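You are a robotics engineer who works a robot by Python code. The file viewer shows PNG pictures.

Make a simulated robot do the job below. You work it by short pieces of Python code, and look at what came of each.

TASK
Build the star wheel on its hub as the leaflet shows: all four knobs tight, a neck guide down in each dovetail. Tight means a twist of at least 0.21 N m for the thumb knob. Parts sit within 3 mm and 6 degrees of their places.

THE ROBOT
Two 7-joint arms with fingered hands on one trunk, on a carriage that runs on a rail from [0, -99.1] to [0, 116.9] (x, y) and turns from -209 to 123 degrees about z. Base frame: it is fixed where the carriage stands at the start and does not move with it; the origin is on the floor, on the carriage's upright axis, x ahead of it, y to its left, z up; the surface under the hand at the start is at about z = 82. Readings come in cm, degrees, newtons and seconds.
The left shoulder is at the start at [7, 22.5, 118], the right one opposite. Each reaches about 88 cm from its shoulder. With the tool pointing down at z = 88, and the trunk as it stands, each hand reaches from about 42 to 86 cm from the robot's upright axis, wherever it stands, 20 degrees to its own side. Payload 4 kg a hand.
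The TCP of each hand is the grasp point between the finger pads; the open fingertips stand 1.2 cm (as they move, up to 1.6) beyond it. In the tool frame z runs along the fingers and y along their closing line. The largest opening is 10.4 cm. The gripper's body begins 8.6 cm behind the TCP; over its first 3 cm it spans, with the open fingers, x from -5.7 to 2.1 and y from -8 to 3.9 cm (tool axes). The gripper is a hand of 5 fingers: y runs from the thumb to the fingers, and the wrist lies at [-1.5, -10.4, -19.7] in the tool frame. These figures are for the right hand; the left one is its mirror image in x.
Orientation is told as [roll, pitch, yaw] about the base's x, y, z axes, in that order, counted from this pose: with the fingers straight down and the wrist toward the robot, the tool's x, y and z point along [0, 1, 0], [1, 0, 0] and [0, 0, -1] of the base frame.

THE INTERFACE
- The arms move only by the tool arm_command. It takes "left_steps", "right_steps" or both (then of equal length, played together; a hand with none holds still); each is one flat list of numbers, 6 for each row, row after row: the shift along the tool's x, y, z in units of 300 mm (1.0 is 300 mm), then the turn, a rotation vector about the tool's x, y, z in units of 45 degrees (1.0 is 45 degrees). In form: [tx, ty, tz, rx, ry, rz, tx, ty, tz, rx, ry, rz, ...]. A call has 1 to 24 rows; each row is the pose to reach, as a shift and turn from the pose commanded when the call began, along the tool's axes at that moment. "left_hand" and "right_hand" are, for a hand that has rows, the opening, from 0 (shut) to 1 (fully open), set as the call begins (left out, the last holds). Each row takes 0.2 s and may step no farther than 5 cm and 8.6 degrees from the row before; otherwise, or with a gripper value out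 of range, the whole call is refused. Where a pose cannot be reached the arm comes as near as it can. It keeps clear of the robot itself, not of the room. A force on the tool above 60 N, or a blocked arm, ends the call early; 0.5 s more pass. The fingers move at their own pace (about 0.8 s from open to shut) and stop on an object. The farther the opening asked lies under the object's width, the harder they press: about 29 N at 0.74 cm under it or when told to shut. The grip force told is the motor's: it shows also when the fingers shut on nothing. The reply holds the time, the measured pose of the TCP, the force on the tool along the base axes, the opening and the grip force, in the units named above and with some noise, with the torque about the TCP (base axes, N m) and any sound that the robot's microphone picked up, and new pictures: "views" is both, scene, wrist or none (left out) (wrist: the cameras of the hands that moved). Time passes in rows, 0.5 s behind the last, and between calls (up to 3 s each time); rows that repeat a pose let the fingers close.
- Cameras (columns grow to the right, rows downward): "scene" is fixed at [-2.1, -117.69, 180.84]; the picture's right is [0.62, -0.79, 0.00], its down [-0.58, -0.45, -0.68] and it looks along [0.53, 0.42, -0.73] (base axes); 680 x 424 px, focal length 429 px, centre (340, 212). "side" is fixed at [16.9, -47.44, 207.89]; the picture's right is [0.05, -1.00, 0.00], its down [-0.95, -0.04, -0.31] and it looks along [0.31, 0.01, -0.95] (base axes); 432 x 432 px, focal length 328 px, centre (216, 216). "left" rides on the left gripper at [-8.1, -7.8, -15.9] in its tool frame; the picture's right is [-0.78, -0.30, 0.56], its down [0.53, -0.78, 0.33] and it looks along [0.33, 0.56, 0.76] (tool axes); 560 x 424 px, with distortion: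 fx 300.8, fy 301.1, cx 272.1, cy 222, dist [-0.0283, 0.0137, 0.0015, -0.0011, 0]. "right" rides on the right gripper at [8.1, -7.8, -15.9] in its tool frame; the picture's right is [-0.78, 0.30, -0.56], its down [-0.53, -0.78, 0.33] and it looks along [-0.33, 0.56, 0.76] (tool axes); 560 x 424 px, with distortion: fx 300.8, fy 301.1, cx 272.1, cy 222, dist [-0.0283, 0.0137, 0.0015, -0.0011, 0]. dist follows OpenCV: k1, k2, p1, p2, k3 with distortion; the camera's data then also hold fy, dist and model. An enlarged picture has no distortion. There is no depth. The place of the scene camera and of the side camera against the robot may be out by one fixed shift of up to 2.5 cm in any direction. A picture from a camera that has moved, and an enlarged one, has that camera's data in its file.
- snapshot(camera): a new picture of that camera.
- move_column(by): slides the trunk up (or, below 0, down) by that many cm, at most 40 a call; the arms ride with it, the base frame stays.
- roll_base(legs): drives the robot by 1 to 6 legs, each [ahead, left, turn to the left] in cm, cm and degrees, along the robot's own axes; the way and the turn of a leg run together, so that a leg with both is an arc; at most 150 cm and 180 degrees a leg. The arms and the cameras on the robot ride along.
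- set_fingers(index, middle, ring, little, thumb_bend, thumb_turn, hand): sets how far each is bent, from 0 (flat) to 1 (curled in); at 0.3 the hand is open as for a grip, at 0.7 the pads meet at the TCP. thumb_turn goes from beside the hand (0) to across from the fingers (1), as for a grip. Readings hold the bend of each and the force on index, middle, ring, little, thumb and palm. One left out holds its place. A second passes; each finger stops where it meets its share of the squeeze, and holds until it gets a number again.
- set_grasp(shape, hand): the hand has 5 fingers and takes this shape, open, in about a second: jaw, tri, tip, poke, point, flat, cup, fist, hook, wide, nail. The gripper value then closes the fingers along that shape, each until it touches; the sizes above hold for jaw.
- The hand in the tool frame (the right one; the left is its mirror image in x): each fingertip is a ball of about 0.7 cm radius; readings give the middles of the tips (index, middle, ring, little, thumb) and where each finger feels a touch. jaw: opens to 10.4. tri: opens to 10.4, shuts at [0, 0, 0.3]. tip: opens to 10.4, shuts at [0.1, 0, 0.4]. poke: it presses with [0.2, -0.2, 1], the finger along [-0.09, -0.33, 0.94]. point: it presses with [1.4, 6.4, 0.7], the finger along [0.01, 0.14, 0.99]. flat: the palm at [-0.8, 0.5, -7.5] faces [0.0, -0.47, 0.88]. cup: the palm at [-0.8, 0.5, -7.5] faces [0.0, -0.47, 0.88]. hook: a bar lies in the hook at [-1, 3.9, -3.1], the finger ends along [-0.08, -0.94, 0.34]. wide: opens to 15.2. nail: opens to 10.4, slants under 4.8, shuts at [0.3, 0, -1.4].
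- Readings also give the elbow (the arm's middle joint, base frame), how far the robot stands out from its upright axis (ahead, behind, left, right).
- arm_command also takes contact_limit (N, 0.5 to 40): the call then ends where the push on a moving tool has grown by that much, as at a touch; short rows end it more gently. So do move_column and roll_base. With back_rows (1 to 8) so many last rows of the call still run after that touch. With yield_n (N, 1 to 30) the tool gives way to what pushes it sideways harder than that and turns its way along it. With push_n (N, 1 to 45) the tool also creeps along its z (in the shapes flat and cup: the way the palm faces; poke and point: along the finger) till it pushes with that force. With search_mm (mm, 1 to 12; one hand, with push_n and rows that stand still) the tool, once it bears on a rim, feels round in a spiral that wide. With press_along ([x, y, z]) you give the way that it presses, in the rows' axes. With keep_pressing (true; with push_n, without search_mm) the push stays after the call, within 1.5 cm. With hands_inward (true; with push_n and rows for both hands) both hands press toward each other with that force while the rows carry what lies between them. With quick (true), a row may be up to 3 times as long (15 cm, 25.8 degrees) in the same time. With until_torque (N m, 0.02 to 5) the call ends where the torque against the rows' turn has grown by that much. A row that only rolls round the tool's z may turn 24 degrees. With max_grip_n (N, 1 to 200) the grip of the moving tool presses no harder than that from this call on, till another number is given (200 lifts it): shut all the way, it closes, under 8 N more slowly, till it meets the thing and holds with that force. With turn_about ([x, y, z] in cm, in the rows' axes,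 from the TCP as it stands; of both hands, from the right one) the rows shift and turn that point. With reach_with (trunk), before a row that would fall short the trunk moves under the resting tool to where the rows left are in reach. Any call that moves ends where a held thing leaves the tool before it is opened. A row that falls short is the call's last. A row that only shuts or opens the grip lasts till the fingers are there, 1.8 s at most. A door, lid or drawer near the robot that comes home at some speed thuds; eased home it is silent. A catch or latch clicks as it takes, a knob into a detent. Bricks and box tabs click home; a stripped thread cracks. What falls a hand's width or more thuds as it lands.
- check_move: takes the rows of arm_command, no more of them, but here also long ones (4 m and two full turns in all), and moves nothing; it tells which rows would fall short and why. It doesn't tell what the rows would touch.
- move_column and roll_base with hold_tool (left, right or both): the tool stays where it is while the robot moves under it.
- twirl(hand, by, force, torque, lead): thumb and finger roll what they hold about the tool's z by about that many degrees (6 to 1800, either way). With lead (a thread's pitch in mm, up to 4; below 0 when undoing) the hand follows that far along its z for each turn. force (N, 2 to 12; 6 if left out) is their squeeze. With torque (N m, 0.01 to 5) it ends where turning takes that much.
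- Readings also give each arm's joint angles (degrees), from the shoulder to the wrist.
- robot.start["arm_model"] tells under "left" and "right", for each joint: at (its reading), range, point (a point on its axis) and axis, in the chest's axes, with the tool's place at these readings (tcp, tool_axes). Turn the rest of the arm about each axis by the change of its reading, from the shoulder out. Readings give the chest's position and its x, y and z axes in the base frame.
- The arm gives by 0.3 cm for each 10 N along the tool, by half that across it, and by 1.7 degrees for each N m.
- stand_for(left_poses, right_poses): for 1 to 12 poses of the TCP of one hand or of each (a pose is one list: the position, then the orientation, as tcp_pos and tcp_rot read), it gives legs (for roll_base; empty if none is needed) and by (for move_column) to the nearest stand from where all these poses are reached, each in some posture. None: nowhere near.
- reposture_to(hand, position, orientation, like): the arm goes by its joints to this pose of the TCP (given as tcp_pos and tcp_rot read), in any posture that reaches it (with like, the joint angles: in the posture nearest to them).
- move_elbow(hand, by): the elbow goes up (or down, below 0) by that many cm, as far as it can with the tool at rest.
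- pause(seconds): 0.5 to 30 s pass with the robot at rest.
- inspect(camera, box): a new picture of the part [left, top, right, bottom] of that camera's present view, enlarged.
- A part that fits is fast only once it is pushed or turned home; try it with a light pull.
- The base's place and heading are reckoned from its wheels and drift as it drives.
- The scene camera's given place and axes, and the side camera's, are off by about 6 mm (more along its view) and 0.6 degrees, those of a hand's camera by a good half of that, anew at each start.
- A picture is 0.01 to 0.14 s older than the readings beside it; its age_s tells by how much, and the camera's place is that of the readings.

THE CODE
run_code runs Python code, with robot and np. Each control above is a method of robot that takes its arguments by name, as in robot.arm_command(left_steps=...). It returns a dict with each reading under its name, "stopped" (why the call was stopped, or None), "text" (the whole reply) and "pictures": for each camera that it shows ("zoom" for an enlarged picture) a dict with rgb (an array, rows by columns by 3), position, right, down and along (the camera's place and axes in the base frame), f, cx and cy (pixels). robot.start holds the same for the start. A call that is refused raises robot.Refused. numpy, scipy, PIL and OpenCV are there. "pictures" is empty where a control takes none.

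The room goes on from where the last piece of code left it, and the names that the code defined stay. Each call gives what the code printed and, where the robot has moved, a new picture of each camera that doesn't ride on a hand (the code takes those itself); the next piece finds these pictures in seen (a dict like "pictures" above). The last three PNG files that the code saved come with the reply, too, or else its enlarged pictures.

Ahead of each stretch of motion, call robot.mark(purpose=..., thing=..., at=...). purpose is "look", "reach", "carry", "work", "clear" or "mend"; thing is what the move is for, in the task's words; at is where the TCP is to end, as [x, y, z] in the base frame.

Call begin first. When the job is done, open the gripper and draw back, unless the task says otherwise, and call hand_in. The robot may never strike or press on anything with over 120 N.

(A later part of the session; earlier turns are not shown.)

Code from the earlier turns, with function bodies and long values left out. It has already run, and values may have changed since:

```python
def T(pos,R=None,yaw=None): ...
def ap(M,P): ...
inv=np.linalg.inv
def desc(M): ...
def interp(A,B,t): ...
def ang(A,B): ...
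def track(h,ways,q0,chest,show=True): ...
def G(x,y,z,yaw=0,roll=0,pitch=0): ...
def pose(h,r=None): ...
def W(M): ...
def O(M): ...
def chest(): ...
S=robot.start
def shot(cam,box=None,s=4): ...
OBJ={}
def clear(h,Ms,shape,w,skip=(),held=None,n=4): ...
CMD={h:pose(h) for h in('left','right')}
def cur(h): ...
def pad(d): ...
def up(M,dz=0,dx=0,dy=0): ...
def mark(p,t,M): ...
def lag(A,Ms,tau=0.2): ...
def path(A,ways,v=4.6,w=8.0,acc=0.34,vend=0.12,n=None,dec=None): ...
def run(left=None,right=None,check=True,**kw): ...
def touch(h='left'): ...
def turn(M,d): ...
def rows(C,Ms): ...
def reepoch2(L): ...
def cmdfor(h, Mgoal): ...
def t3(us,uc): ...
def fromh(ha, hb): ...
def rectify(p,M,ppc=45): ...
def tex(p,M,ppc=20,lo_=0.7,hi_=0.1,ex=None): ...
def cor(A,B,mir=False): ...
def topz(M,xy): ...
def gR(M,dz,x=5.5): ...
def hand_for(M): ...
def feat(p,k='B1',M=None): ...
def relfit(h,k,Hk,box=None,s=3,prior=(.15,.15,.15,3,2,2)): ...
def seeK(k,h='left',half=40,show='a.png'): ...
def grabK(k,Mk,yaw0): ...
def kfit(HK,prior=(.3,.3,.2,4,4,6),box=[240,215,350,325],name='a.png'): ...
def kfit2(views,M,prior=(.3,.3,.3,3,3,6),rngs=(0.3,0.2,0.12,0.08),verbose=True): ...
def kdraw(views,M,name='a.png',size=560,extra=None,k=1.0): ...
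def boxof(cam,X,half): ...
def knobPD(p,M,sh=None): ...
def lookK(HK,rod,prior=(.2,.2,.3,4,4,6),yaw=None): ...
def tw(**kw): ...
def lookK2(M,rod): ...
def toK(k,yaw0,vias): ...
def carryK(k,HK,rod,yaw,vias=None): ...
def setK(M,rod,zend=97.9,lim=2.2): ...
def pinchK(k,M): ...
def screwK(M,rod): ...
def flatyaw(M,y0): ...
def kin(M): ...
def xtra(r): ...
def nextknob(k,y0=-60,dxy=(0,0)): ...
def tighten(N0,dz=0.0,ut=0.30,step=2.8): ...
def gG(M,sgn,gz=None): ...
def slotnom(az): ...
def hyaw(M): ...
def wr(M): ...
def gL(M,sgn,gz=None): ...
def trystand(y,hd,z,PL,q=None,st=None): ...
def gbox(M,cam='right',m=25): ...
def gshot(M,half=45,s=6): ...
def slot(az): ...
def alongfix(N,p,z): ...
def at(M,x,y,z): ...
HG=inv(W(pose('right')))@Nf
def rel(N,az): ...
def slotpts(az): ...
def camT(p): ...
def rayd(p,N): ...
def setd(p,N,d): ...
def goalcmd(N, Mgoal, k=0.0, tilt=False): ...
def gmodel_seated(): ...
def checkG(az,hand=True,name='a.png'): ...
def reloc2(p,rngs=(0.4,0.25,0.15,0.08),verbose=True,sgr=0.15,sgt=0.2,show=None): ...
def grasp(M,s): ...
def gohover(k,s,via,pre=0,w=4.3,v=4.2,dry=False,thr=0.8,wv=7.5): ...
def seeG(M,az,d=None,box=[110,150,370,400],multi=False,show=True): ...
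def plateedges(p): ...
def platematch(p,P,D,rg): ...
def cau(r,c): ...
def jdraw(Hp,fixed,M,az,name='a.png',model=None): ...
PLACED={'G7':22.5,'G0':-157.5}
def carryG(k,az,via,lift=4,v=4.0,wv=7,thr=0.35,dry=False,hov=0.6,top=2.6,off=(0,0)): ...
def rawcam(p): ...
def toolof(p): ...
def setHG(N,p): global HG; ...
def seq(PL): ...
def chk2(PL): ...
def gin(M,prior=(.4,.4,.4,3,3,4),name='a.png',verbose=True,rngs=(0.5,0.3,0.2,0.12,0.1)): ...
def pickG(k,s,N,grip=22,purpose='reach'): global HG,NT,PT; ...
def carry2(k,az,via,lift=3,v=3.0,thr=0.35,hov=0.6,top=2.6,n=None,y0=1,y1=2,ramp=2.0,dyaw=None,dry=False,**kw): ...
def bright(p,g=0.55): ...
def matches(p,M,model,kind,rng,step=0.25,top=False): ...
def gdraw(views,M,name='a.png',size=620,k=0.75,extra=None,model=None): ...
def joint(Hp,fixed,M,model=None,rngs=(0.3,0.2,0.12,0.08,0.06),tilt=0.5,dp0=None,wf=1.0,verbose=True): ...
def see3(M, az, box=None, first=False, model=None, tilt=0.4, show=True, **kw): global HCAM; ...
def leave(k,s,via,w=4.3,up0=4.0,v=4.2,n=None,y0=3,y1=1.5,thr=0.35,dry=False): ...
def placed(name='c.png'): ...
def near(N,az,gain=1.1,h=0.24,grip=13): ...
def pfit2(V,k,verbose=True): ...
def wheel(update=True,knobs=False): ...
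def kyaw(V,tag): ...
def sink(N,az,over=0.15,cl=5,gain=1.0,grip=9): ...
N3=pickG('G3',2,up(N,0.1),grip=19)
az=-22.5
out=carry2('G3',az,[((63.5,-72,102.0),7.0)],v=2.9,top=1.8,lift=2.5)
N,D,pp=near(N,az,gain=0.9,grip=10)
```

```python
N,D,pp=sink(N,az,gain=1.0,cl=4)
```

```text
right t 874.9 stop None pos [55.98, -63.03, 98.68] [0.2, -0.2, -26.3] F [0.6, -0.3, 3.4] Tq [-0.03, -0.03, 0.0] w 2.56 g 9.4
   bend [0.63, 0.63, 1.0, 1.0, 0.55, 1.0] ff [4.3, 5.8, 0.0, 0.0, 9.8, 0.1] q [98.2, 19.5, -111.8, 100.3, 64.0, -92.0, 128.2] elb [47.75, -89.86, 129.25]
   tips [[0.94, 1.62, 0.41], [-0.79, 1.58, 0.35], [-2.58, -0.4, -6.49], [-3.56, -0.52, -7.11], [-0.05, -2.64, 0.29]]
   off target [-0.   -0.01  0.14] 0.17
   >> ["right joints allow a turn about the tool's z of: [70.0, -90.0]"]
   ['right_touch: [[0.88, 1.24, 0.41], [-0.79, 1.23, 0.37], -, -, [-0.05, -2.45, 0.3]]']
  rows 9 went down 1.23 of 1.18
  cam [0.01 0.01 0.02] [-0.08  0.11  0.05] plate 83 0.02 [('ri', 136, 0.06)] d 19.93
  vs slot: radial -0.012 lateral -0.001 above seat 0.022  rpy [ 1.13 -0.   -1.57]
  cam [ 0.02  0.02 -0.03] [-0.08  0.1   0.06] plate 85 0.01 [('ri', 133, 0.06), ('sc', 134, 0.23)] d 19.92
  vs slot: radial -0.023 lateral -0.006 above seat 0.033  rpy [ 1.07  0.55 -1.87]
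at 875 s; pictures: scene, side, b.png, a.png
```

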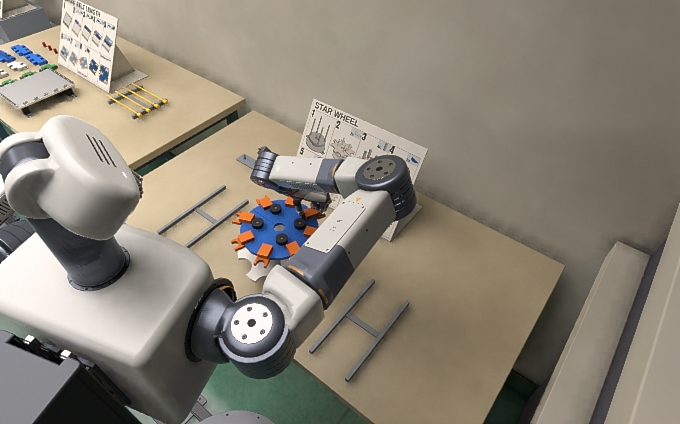

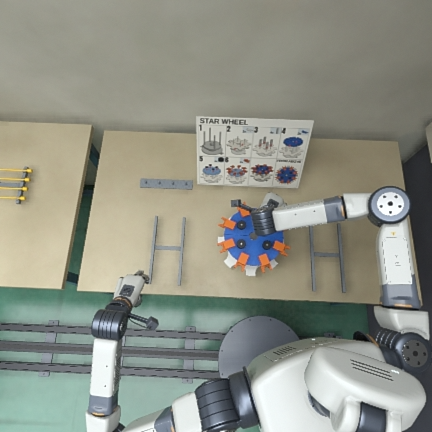

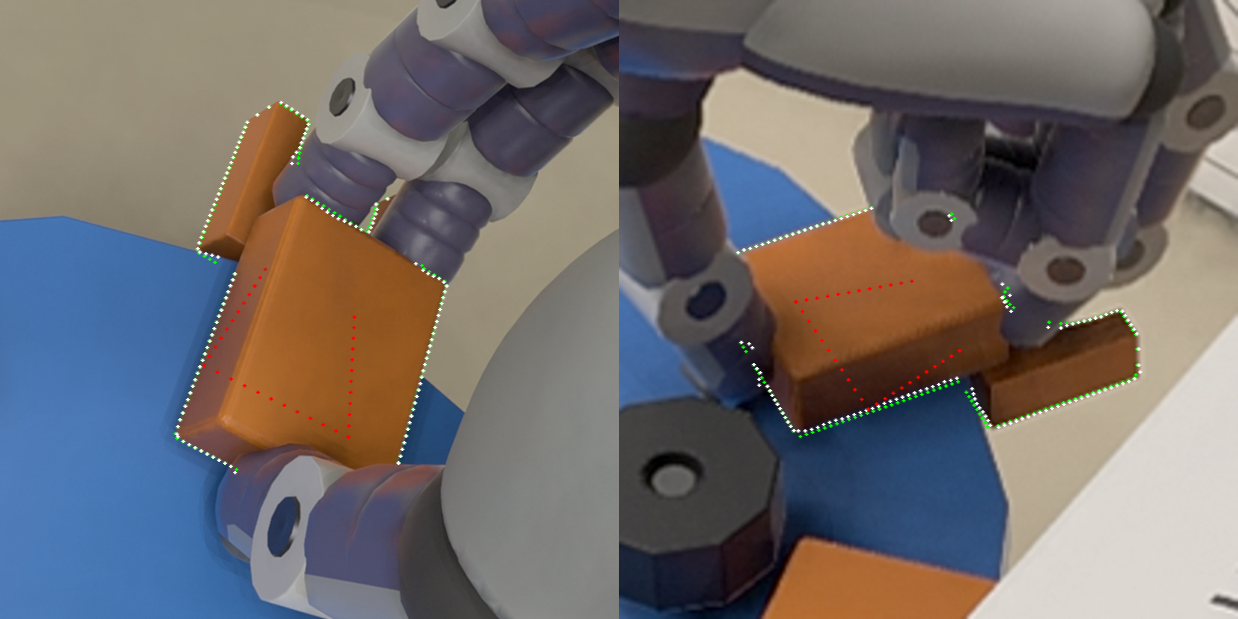

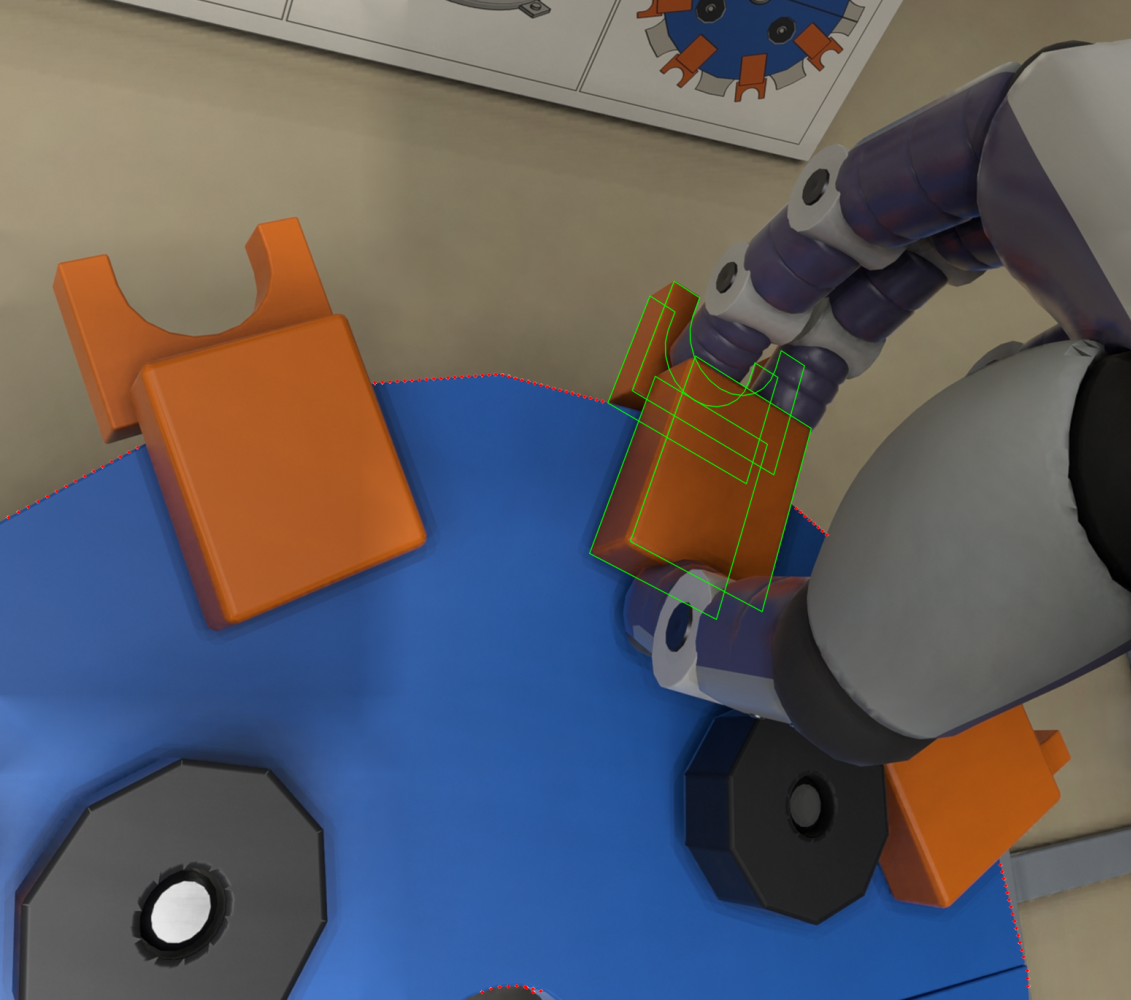

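```python
OBJ['G3']=slot(az); PLACED['G3']=az
for k,a_ in PLACED.items(): OBJ[k]=T(slot(a_)[:3,3],yaw=desc(slot(a_))[5])
for k,y in(('K1',6.5),('K2',32.0),('K3',5.6),('K4',-0.9)): OBJ[k]=T(OBJ[k][:3,3],yaw=y)
for k in('K3','K2','K1','K4'):
    K=OBJ[k]; row=[]
    for yw in range(-130,231,10):
        g=G(K[0,3],K[1,3],99.15,yw); c1=clear('right',[g],'tri',4.2,skip=(k,'B1','B2','rodFL','rodFR','rodNL','rodNR'),n=1)[0][0]; c2=clear('right',[g],'tri',2.7,skip=(k,'B1','B2','rodFL','rodFR','rodNL','rodNR'),n=1)[0][0]
        row.append('%d:%.1f/%.1f'%(yw,c1,c2))
    print(k,'flats at',round(flatyaw(K,0),1),'+36n'); print('  ',' '.join(row))
```

```text
K3 flats at -12.4 +36n
   -130:0.0/-0.2 -120:-0.5/-0.5 -110:-0.8/-0.7 -100:-0.8/-0.7 -90:-0.8/-0.6 -80:-0.8/-0.4 -70:-0.7/-0.2 -60:-0.3/0.1 -50:0.1/0.4 -40:0.1/0.4 -30:-0.3/0.2 -20:-0.5/0.3 -10:-0.1/0.5 0:-0.2/0.5 10:-0.5/0.2 20:-0.3/0.1 30:0.2/-0.1 40:-0.1/-0.5 50:-0.6/-0.8 60:-0.8/-0.8 70:-0.8/-0.6 80:-0.8/-0.5 90:-0.8/-0.6 100:-0.8/-0.8 110:-0.8/-0.8 120:-0.8/-0.7 130:-0.8/-0.5 140:-0.4/-0.2 150:0.1/0.1 160:-0.1/0.5 170:-0.4/0.3 180:-0.3/0.3 190:0.2/0.5 200:0.7/0.8 210:0.9/0.5 220:0.5/0.2 230:0.0/-0.2
K2 flats at 14.0 +36n
   -130:-0.5/-0.2 -120:-0.8/-0.4 -110:-0.8/-0.6 -100:-0.8/-0.7 -90:-0.8/-0.7 -80:-0.8/-0.4 -70:-0.8/-0.6 -60:-0.8/-0.8 -50:-0.6/-0.8 -40:-0.1/-0.5 -30:0.2/-0.1 -20:-0.2/0.1 -10:-0.7/0.1 0:-0.4/0.3 10:-0.1/0.4 20:-0.6/0.1 30:-0.6/-0.1 40:-0.2/0.1 50:0.1/0.3 60:-0.3/0.1 70:-0.7/-0.1 80:-0.8/-0.4 90:-0.8/-0.5 100:-0.8/-0.6 110:-0.7/-0.6 120:-0.2/-0.3 130:0.3/0.1 140:0.7/0.4 150:0.9/0.8 160:0.4/0.6 170:-0.1/0.3 180:-0.5/0.1 190:-0.5/0.2 200:-0.2/0.4 210:0.2/0.4 220:-0.1/0.1 230:-0.5/-0.2
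K1 flats at -11.5 +36n
   -130:-0.5/-0.7 -120:-0.8/-0.8 -110:-0.8/-0.7 -100:-0.8/-0.5 -90:-0.8/-0.5 -80:-0.8/-0.8 -70:-0.8/-0.8 -60:-0.8/-0.7 -50:-0.8/-0.5 -40:-0.4/-0.2 -30:0.0/0.1 -20:-0.2/0.3 -10:-0.5/0.2 0:-0.4/0.2 10:0.1/0.4 20:0.6/0.7 30:1.0/0.7 40:0.6/0.3 50:0.2/-0.0 60:-0.3/-0.4 70:-0.8/-0.7 80:-0.8/-0.7 90:-0.8/-0.6 100:-0.8/-0.4 110:-0.7/-0.2 120:-0.4/0.1 130:0.1/0.4 140:-0.0/0.3 150:-0.4/0.1 160:-0.6/0.1 170:-0.2/0.3 180:-0.3/0.4 190:-0.6/0.1 200:-0.4/-0.0 210:0.1/0.1 220:0.1/-0.3 230:-0.5/-0.7
K4 flats at 17.1 +36n
   -130:0.0/0.3 -120:-0.4/0.1 -110:-0.8/-0.2 -100:-0.8/-0.4 -90:-0.8/-0.6 -80:-0.8/-0.7 -70:-0.7/-0.6 -60:-0.2/-0.3 -50:0.3/0.1 -40:0.8/0.4 -30:0.9/0.8 -20:0.5/0.6 -10:-0.0/0.3 0:-0.5/0.1 10:-0.5/0.1 20:-0.2/0.3 30:0.1/0.4 40:-0.2/0.1 50:-0.6/-0.2 60:-0.8/-0.5 70:-0.8/-0.6 80:-0.8/-0.8 90:-0.8/-0.7 100:-0.8/-0.4 110:-0.8/-0.7 120:-0.8/-0.8 130:-0.6/-0.8 140:-0.1/-0.5 150:0.3/-0.1 160:-0.2/0.1 170:-0.7/0.0 180:-0.5/0.2 190:-0.1/0.4 200:-0.5/0.1 210:-0.7/-0.1 220:-0.3/0.0 230:0.0/0.3
at 875 s; pictures: none, as the robot has not moved
```

```python
K=OBJ['K3']; row=[]
for yw in range(-125,-186,-5):
    g=G(K[0,3],K[1,3],99.15,yw); sk=('K3','B1','B2','rodFL','rodFR','rodNL','rodNR')
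    row.append('%d:%.1f/%.1f'%(yw,clear('left',[g],'tri',4.2,skip=sk,n=1)[0][0],clear('left',[g],'tri',2.7,skip=sk,n=1)[0][0]))
print(' '.join(row))
a=cur('right'); a1=a@T([0,-0.35,0]); parkR=G(52,-96,102,10)
Rs=[interp(a,a1,0.5),a1]+path(a1,[(up(a1,4.2),1.8),parkR],v=4.2,w=7,acc=0.3,dec=0.2)
b=cur('left'); gK=G(K[0,3],K[1,3],99.15,-144); hovK=up(gK,2.2)
n=21; P=path(T(b[:3,3]),[(T(up(gK,3.6)[:3,3]),2.0),T(hovK[:3,3])],v=3.2,acc=0.2,dec=0.15,n=n); n=len(P)
t=np.arange(n)+0.5; wt=np.clip(np.minimum(t/2,(n-1.0-t)/2),0,1); c=np.cumsum(wt)/wt.sum(); d=-144-hyaw(b)
Ls=[b]*2+[G(*P[i][:3,3],hyaw(b)+d*c[i]) for i in range(n)]; Ls+=[Ls[-1]]
print(len(Ls),len(Rs),max(ang(x,y) for x,y in zip([b]+Ls[:-1],Ls)))
print(clear('right',lag(a,Rs)[6:],'tri',5.1,n=3),clear('left',lag(b,Ls),'tri',4.3,n=3))
dd,n=pad({'left':Ls,'right':Rs})
print(robot.check_move(left_steps=rows(CMD['left'],[O(M) for M in dd['left']]),right_steps=rows(CMD['right'],[O(M) for M in dd['right']]))['text'])
sel=list(range(1,24,2))
print(robot.check_move(left_steps=rows(CMD['left'],[O(dd['left'][i]) for i in sel]+[O(gK),O(turn(gK,-15)),O(turn(gK,-32))]),right_steps=rows(CMD['right'],[O(dd['right'][i]) for i in sel]+[O(parkR)]*3))['text'])
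track('left',[O(Ls[8]),O(Ls[14]),O(hovK),O(turn(gK,-30))],S['left_joint angles'],chest());
```

```text
-125:-0.2/-0.3 -130:0.0/-0.2 -135:0.3/0.0 -140:0.5/0.2 -145:0.7/0.4 -150:0.9/0.5 -155:0.9/0.7 -160:0.7/0.8 -165:0.4/0.7 -170:0.2/0.6 -175:-0.1/0.4 -180:-0.3/0.3 -185:-0.4/0.3
24 14 7.624444444444486
[(0.61, 'K2', 0, [-0.0, -3.2, 0.2]), (0.63, 'G3', 0, [-0.0, -3.2, 0.2]), (1.26, 'B2', 0, [-0.0, -3.2, 0.2])] [(1.4, 'K3', 51, [0.0, -2.8, 0.2]), (1.88, 'G5', 51, [0.0, -2.8, 0.2]), (2.32, 'K4', 37, [-0.7, 2.8, 0.4])]
every row is in reach
left fingertips at the last pose, as now bent (base frame): [[47.6, -55.6, 100.9], [48.6, -57.0, 100.9], [52.6, -56.1, 106.8], [53.3, -57.0, 107.5], [53.0, -52.7, 101.1]]
right fingertips at the last pose, as now bent (base frame): [[53.5, -94.8, 101.6], [53.8, -96.4, 101.6], [52.2, -98.5, 108.5], [52.2, -99.6, 109.1], [49.4, -96.4, 101.7]]
every row is in reach
left fingertips at the last pose, as now bent (base frame): [[47.5, -53.8, 98.7], [47.6, -55.6, 98.7], [51.4, -57.0, 104.6], [51.6, -58.1, 105.3], [53.6, -54.3, 98.9]]
right fingertips at the last pose, as now bent (base frame): [[53.5, -94.8, 101.6], [53.8, -96.4, 101.6], [52.2, -98.5, 108.5], [52.2, -99.6, 109.1], [49.4, -96.4, 101.7]]
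[ 33.6  -32.74 102.24   0.     0.   -52.44] [ 31.  67. -26. 117.  96. -74. -35.] err 0.0 elbow [ -2. -16. 114.]
[ 43.23 -45.21 102.53   0.     0.   -98.19] [ 68.  39. -63.  92. 107. -88. -65.] err 0.0 elbow [ 18. -21. 116.]
[  50.42  -54.52  101.35    0.      0.   -143.93] [  90.    7.  -99.   55.  129.  -98. -114.] err 0.0 elbow [ 31. -36. 125.]
[  50.42  -54.52   99.15    0.      0.   -173.93] [  99.   -7. -130.   47.  145. -101. -150.] err 0.0 elbow [ 33. -43. 129.]
at 875 s; pictures: scene, side
```

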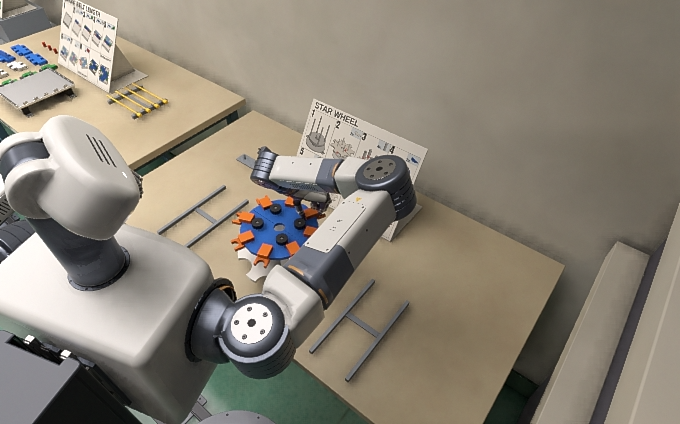

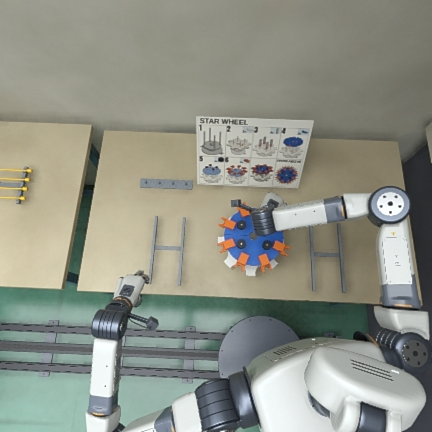

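```python
parkR=G(60,-96,101,10)
Rs=[interp(a,a1,0.5),a1]+path(a1,[(up(a1,4.2),1.8),parkR],v=4.0,w=7,acc=0.3,dec=0.2)
print(clear('right',lag(a,Rs)[6:],'tri',5.1,n=3))
mark('mend','knob',hovK)
r=run(left=Ls,right=Rs,lw=0.41,rw=0.48)
Hl=shot('left',[170,130,500,424],4); x=reloc2(Hl,rngs=(0.5,0.3,0.15,0.08),show='b.png')
Nk=kfit2([shot('left',boxof('left',ap(OBJ['K3'],[0,0,1.2]),50),6)],OBJ['K3'],prior=(.4,.4,.3,.2,.2,4),rngs=(0.6,0.4,0.3,0.2,0.12,0.08))
print('knob by the left camera',Nk[:3,3].round(2),'map',OBJ['K3'][:3,3].round(2),'tool',W(pose('left'))[:3,3].round(2))
```

```text
[(0.57, 'G3', 0, [-0.0, -3.2, 0.2]), (0.64, 'K2', 0, [-0.0, -3.2, 0.2]), (1.12, 'B2', 0, [-0.0, -3.2, 0.2])]
left t 880.0 stop None pos [50.61, -54.58, 101.4] [-0.1, -0.1, -143.8] F [-0.9, -0.1, -0.1] Tq [-0.01, 0.0, -0.01] w 4.31 g 0.0
   bend [0.53, 0.53, 0.95, 0.96, 0.53, 1.0] ff [0.0, 0.0, 0.1, 0.0, 0.0, 0.0] q [80.6, 6.6, -79.5, 54.7, 111.8, -106.6, -109.1] elb [31.03, -35.93, 120.28]
   tips [[-0.91, 2.85, 0.38], [0.95, 2.86, 0.42], [2.51, -0.71, -5.49], [3.51, -0.79, -6.16], [-0.07, -2.89, 0.3]]
   off target [ 0.19 -0.06  0.05] 0.2
right t 880.0 stop None pos [60.06, -95.96, 100.93] [0.0, 0.3, 9.9] F [0.0, 0.6, -0.1] Tq [0.0, 0.04, -0.01] w 5.05 g 0.1
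   bend [0.5, 0.51, 0.95, 0.96, 0.5, 1.0] ff [0.0, 0.0, 0.1, 0.0, 0.0, 0.1] q [110.9, 86.2, -120.4, 117.5, 58.7, -54.5, 50.7] elb [28.13, -121.95, 125.62]
   tips [[0.89, 3.18, 0.38], [-0.83, 3.15, 0.47], [-2.49, -0.68, -5.55], [-3.65, -0.79, -6.18], [-0.03, -3.34, 0.29]]
   off target [-0.06 -0.05 -0.07] 0.34
   >> ["left joints allow a turn about the tool's z of: [70.0, -270.0]", "right joints allow a turn about the tool's z of: [130.0, -200.0]"]
  reloc [-0.1  -0.17  0.03] [0.07 0.33 0.02] 195 0.05
  knob bottom [ 50.31 -54.97  98.3 ] top [ 50.34 -54.16 100.03] tilt [ 1.  24.2] yaw 7.1 [('le', 118, 0.13)]
knob by the left camera [ 50.31 -54.97  98.3 ] map [ 50.35 -54.6   97.55] tool [ 50.53 -54.66 101.4 ]
at 880 s; pictures: scene, side, b.png
```

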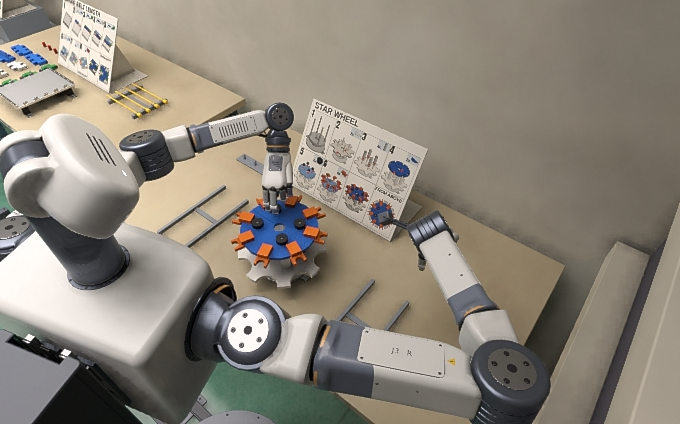

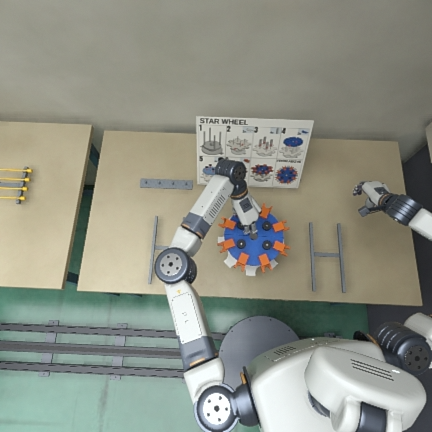

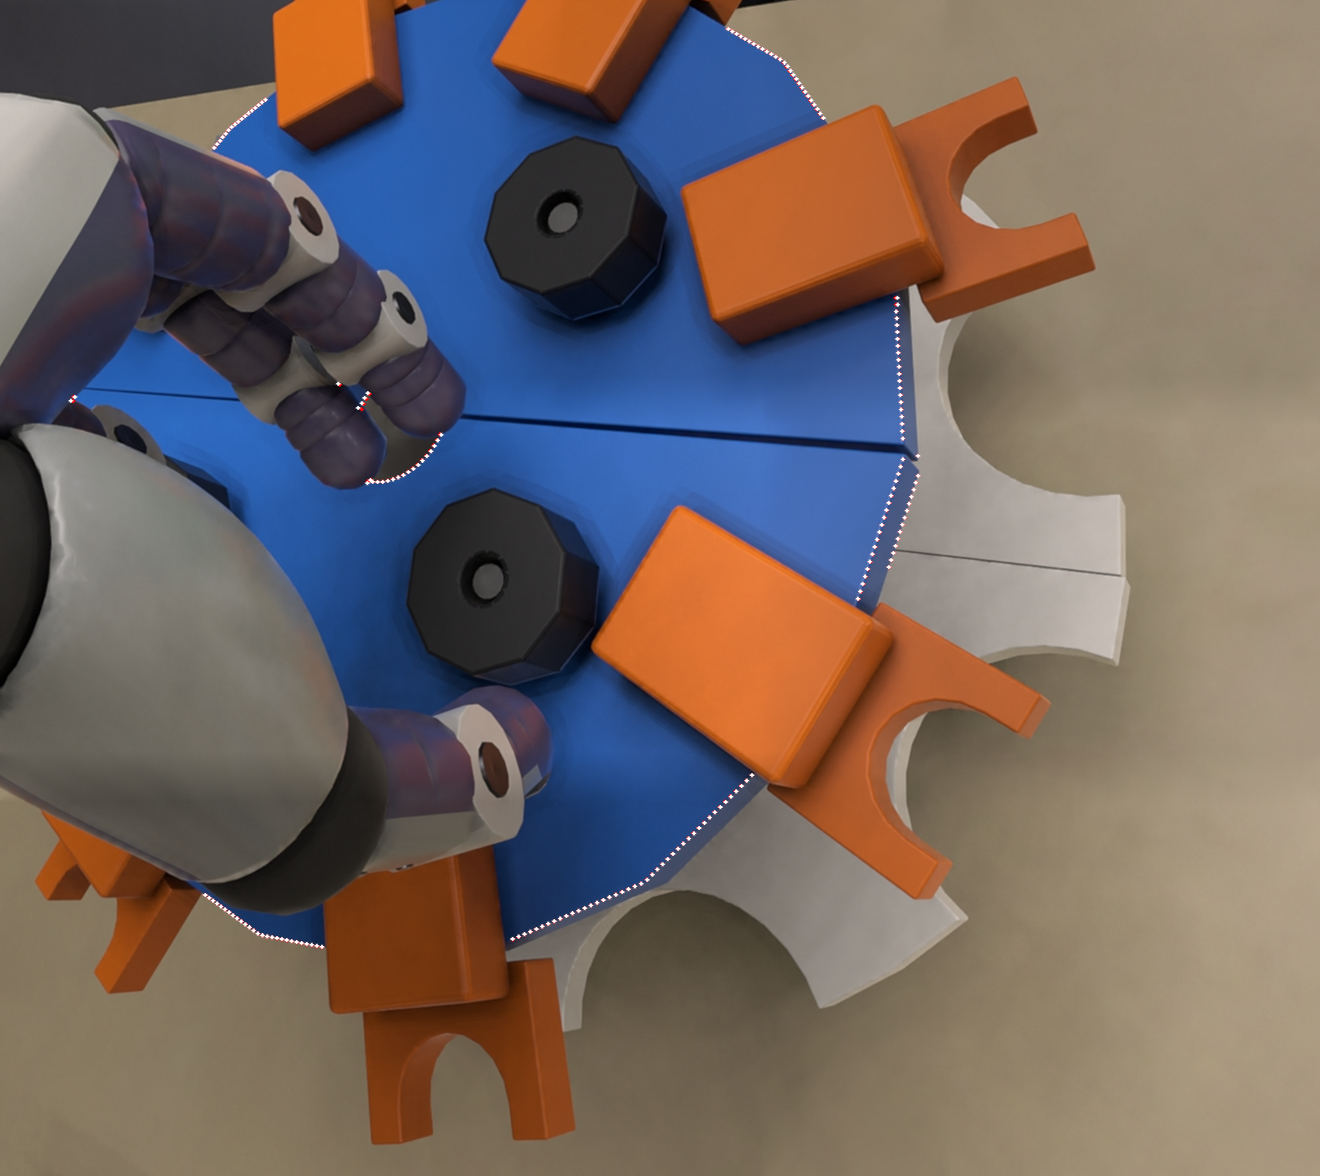

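```python
def truetool(p,h):
    # tool pose by the relocated picture
    R=pose(h)[:3,:3]; m=np.array([8.1 if h=='right' else -8.1,-7.8,-15.9]); Traw=T(np.array(p['position'])-R@m,R)
    q={k:v for k,v in p.items() if k!='dp'}; return camT(p)@inv(camT(q))@W(Traw)
def kyawp(p,k):
    q={a:b for a,b in p.items() if a not in('f32','gam')}; return kfit2([q],OBJ[k],prior=(.03,.03,.03,.2,.2,6),rngs=(0.25,0.15,0.1,0.08))
Tt=truetool(Hl,'left'); print('true tool',Tt[:3,3].round(2)); kyawp(Hl,'K3'); kyawp(Hl,'K4')
a=cur('left'); dv=np.r_[OBJ['K3'][:2,3],99.15]-Tt[:3,3]; g=T(a[:3,3]+dv,gK[:3,:3]); print(dv.round(2))
Ms=[T(a[:3,3]+dv*np.array([f,f,z]),g[:3,:3]) for f,z in((0.8,0.1),(1,0.25),(1,0.45),(1,0.65),(1,0.85),(1,1),(1,1))]
mark('mend','knob',g); r=run(left=Ms,contact_limit=4); touch('left')
Hl=shot('left',[170,130,500,424],4); x=reloc2(Hl,rngs=(0.5,0.3,0.15,0.08),show='b.png'); Tt=truetool(Hl,'left'); print('true tool',Tt[:3,3].round(2)); kyawp(Hl,'K3');
```

```text
true tool [ 50.53 -54.42 101.25]
  knob bottom [ 50.4  -54.52  97.69] top [ 50.39 -54.53  99.6 ] tilt [-0.1 -0.2] yaw 5.9 [('le', 138, 0.09)]
  knob bottom [ 43.66 -54.51  97.68] top [ 43.66 -54.51  99.6 ] tilt [-0.  0.] yaw -0.9 [('le', 145, 0.12)]
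[-0.18 -0.17 -2.1 ]
left t 881.6 stop None pos [50.35, -54.67, 99.16] [0.0, -0.1, -143.7] F [-0.1, 0.0, 0.3] Tq [0.02, 0.0, 0.0] w 4.31 g 0.0
   bend [0.53, 0.53, 0.95, 0.96, 0.53, 1.0] ff [0.0, 0.0, 0.0, 0.0, 0.0, 0.1] q [78.6, 6.4, -79.8, 54.5, 110.2, -105.2, -110.1] elb [30.72, -36.44, 118.91]
   tips [[-0.91, 2.85, 0.38], [0.95, 2.86, 0.42], [2.51, -0.71, -5.49], [3.51, -0.79, -6.16], [-0.07, -2.89, 0.3]]
   off target [ 0.04  0.04 -0.11] 0.26
   >> ["left joints allow a turn about the tool's z of: [70.0, -260.0]"]
   []
  reloc [-0.13 -0.21  0.02] [-0.01  0.21 -0.01] 169 0.06
true tool [ 50.42 -54.6   99.1 ]
  knob bottom [ 50.39 -54.56  97.62] top [ 50.39 -54.57  99.54] tilt [-0.  -0.1] yaw 5.5 [('le', 138, 0.11)]
at 882 s; pictures: scene, side, b.png
```

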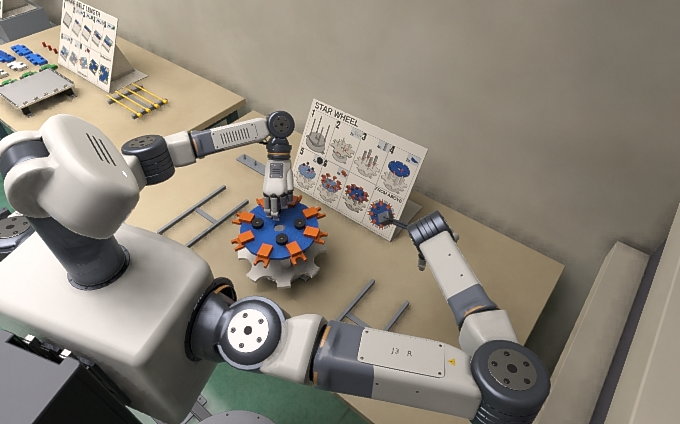

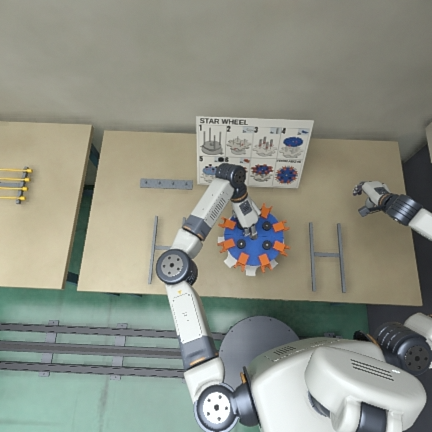

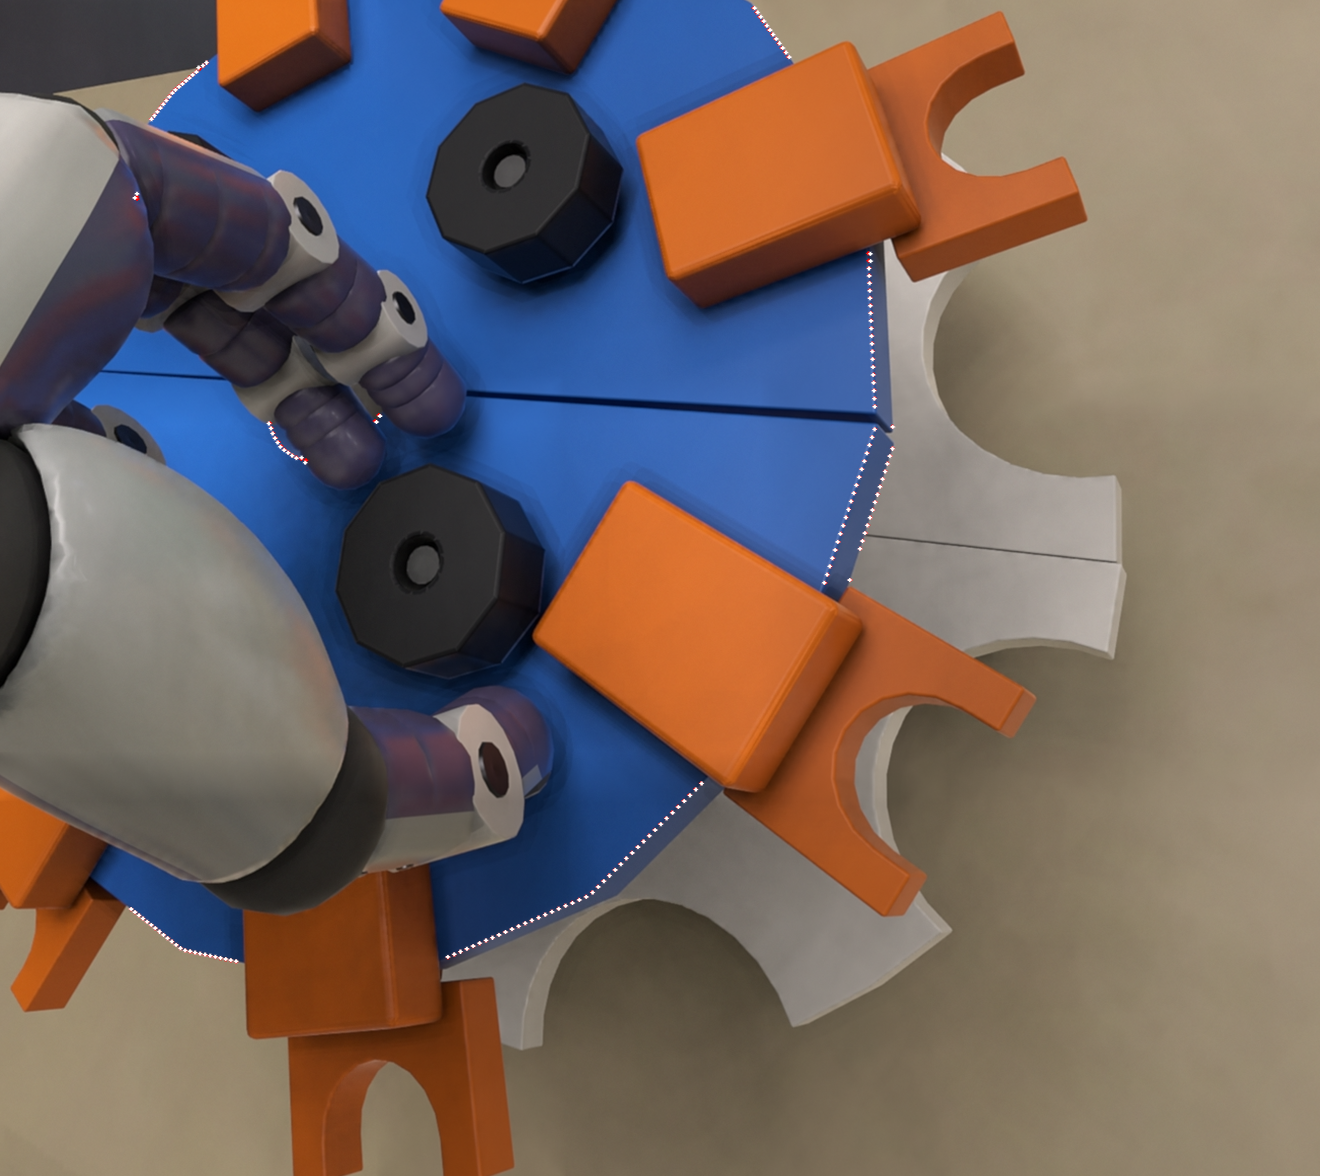

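```python
def kstate(k='K3',name='b.png'):
    p=shot('left',[170,130,500,424],4); reloc2(p,rngs=(0.5,0.3,0.15,0.08),show=name); M=kyawp(p,k); return desc(M)[5]
a=cur('left'); mark('mend','knob',a)
r=run(left=[a]*5,lw=0.0,max_grip_n=28,check=False); touch('left')
ff=S['left_finger forces']
if ff[4]>14 and min(ff[0],ff[1])>4:
    a=cur('left'); Ms=[turn(a,-1.5*i) for i in range(1,13)]
    r=run(left=Ms,until_torque=0.21,check=False); touch('left')
y=kstate()
```

```text
left t 883.9 stop None pos [50.4, -54.64, 99.16] [0.0, -0.2, -143.7] F [1.3, 0.2, -0.3] Tq [-0.04, 0.06, 0.04] w 2.02 g 28.3
   bend [0.62, 0.63, 1.0, 1.0, 0.59, 1.0] ff [12.8, 12.5, 0.0, 0.0, 26.3, 0.1] q [78.6, 6.4, -79.8, 54.3, 110.3, -105.2, -110.1] elb [30.72, -36.44, 118.91]
   tips [[-0.85, 1.69, 0.35], [1.0, 1.73, 0.44], [2.56, -0.6, -6.49], [3.56, -0.62, -6.89], [0.02, -1.93, 0.12]]
   off target [ 0.08  0.06 -0.07] 0.22
   >> ["left joints allow a turn about the tool's z of: [70.0, -260.0]"]
   ['left_touch: [[-0.77, 1.39, 0.44], [0.72, 1.42, 0.4], -, -, [0.04, -1.49, 0.21]]']
left t 886.3 stop stopped in row 7 (left hand): the torque grew by the amount asked; the commanded pose is now the measured one pos [50.43, -54.84, 99.11] [0.1, -0.1, -152.2] F [0.1, -0.2, 0.3] Tq [0.0, -0.05, 0.27] w 2.02 g 28.3
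   bend [0.62, 0.64, 1.0, 1.0, 0.59, 1.0] ff [13.5, 14.6, 0.0, 0.0, 27.8, 0.1] q [81.3, 3.9, -84.5, 51.4, 112.2, -107.8, -118.6] elb [31.5, -37.27, 120.21]
   tips [[-0.94, 1.64, 0.47], [1.01, 1.58, 0.35], [2.48, -0.39, -6.54], [3.72, -0.53, -7.1], [-0.24, -1.98, 0.27]]
   off target [ 0.08 -0.16 -0.1 ] 9.6
   >> ["left joints allow a turn about the tool's z of: [60.0, -270.0]", 'stopped in row 7 (left hand): the torque grew by the amount asked; the commanded pose is now the measured one']
   ['left_touch: [[-0.84, 1.27, 0.37], [0.65, 1.41, 0.37], -, -, [-0.19, -1.58, 0.28]]']
  reloc [-0.03 -0.28  0.02] [-0.03  0.21  0.12] 156 0.06
  knob bottom [ 50.35 -54.6   97.55] top [ 50.35 -54.63  99.46] tilt [-0.1 -0.8] yaw 5.7 [('le', 126, 0.1)]
at 886 s; pictures: scene, side, b.png
```

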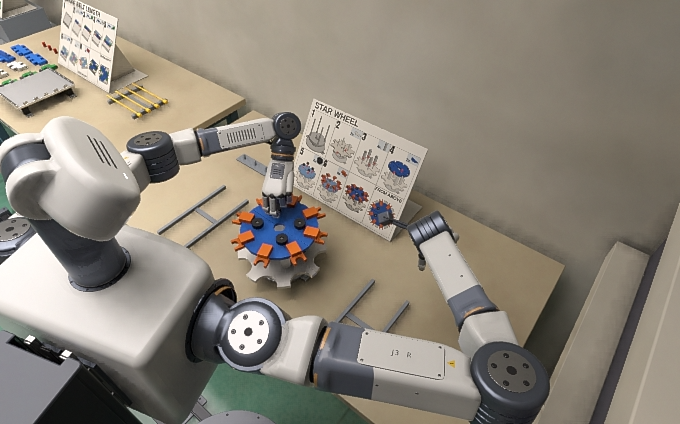

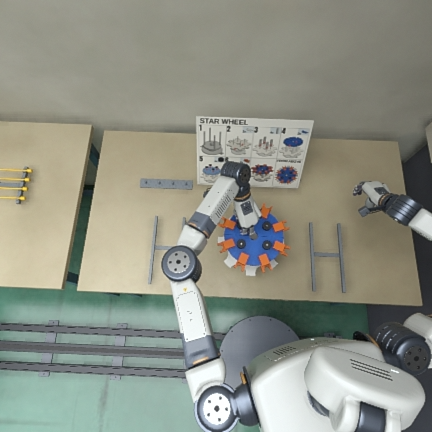

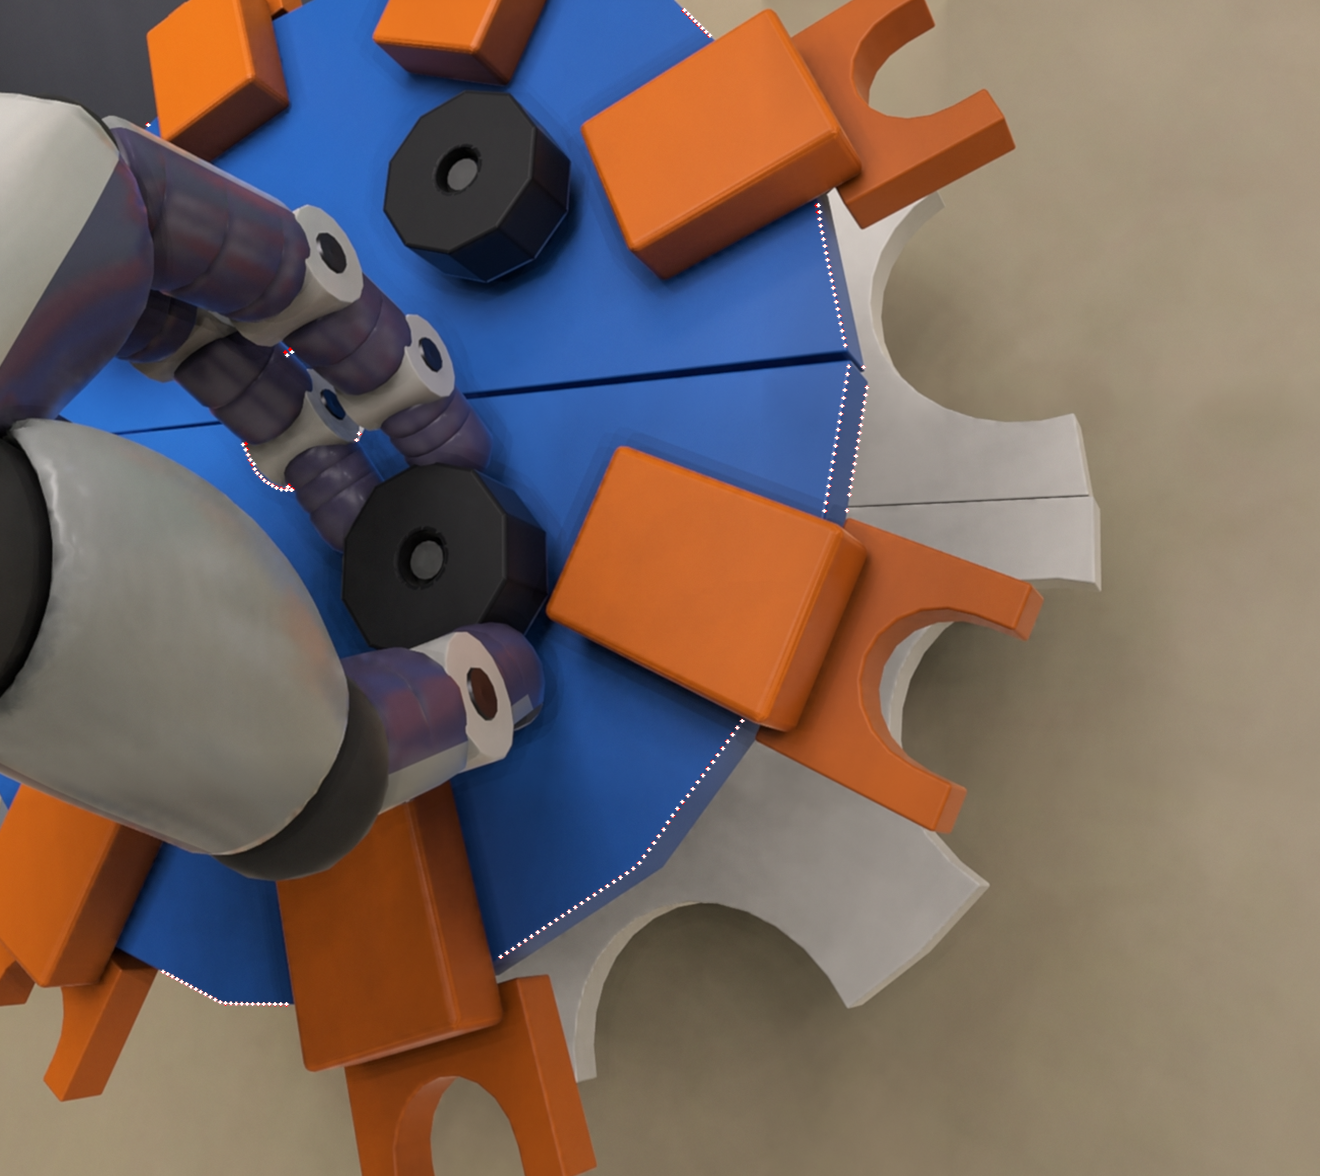

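```python
a=cur('left'); mark('work','knob',a)
Ms=[turn(a,-1.5*i) for i in range(1,8)]+[turn(a,-10.5)]
r=run(left=Ms,until_torque=0.1,check=False); touch('left')
y=kstate()
```

```text
left t 889.4 stop stopped in row 8 (left hand): the torque grew by the amount asked; the commanded pose is now the measured one pos [50.36, -54.83, 99.22] [0.2, -0.1, -161.9] F [-0.7, 1.3, -0.7] Tq [0.0, 0.02, 0.39] w 2.03 g 27.7
   bend [0.62, 0.63, 1.0, 1.0, 0.59, 1.0] ff [12.5, 17.3, 0.0, 0.1, 30.1, 0.0] q [83.6, 1.4, -89.7, 49.0, 113.7, -110.3, -128.1] elb [32.01, -38.77, 121.56]
   tips [[-0.93, 1.67, 0.39], [1.02, 1.69, 0.4], [2.48, -0.39, -6.54], [3.72, -0.53, -7.1], [-0.01, -1.96, 0.37]]
   off target [-0.07  0.01  0.11] 0.81
   >> ["left joints allow a turn about the tool's z of: [50.0, -280.0]", 'stopped in row 8 (left hand): the torque grew by the amount asked; the commanded pose is now the measured one']
   ['left_touch: [[-0.68, 1.29, 0.43], [0.75, 1.33, 0.38], -, -, [0.06, -1.55, 0.34]]']
  reloc [-0.03 -0.01 -0.01] [-0.    0.15  0.01] 230 0.1
  knob bottom [ 50.39 -54.61  97.54] top [ 50.36 -54.61  99.46] tilt [-1.1 -0. ] yaw -3.5 [('le', 130, 0.08)]
at 889 s; pictures: scene, side, b.png
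```

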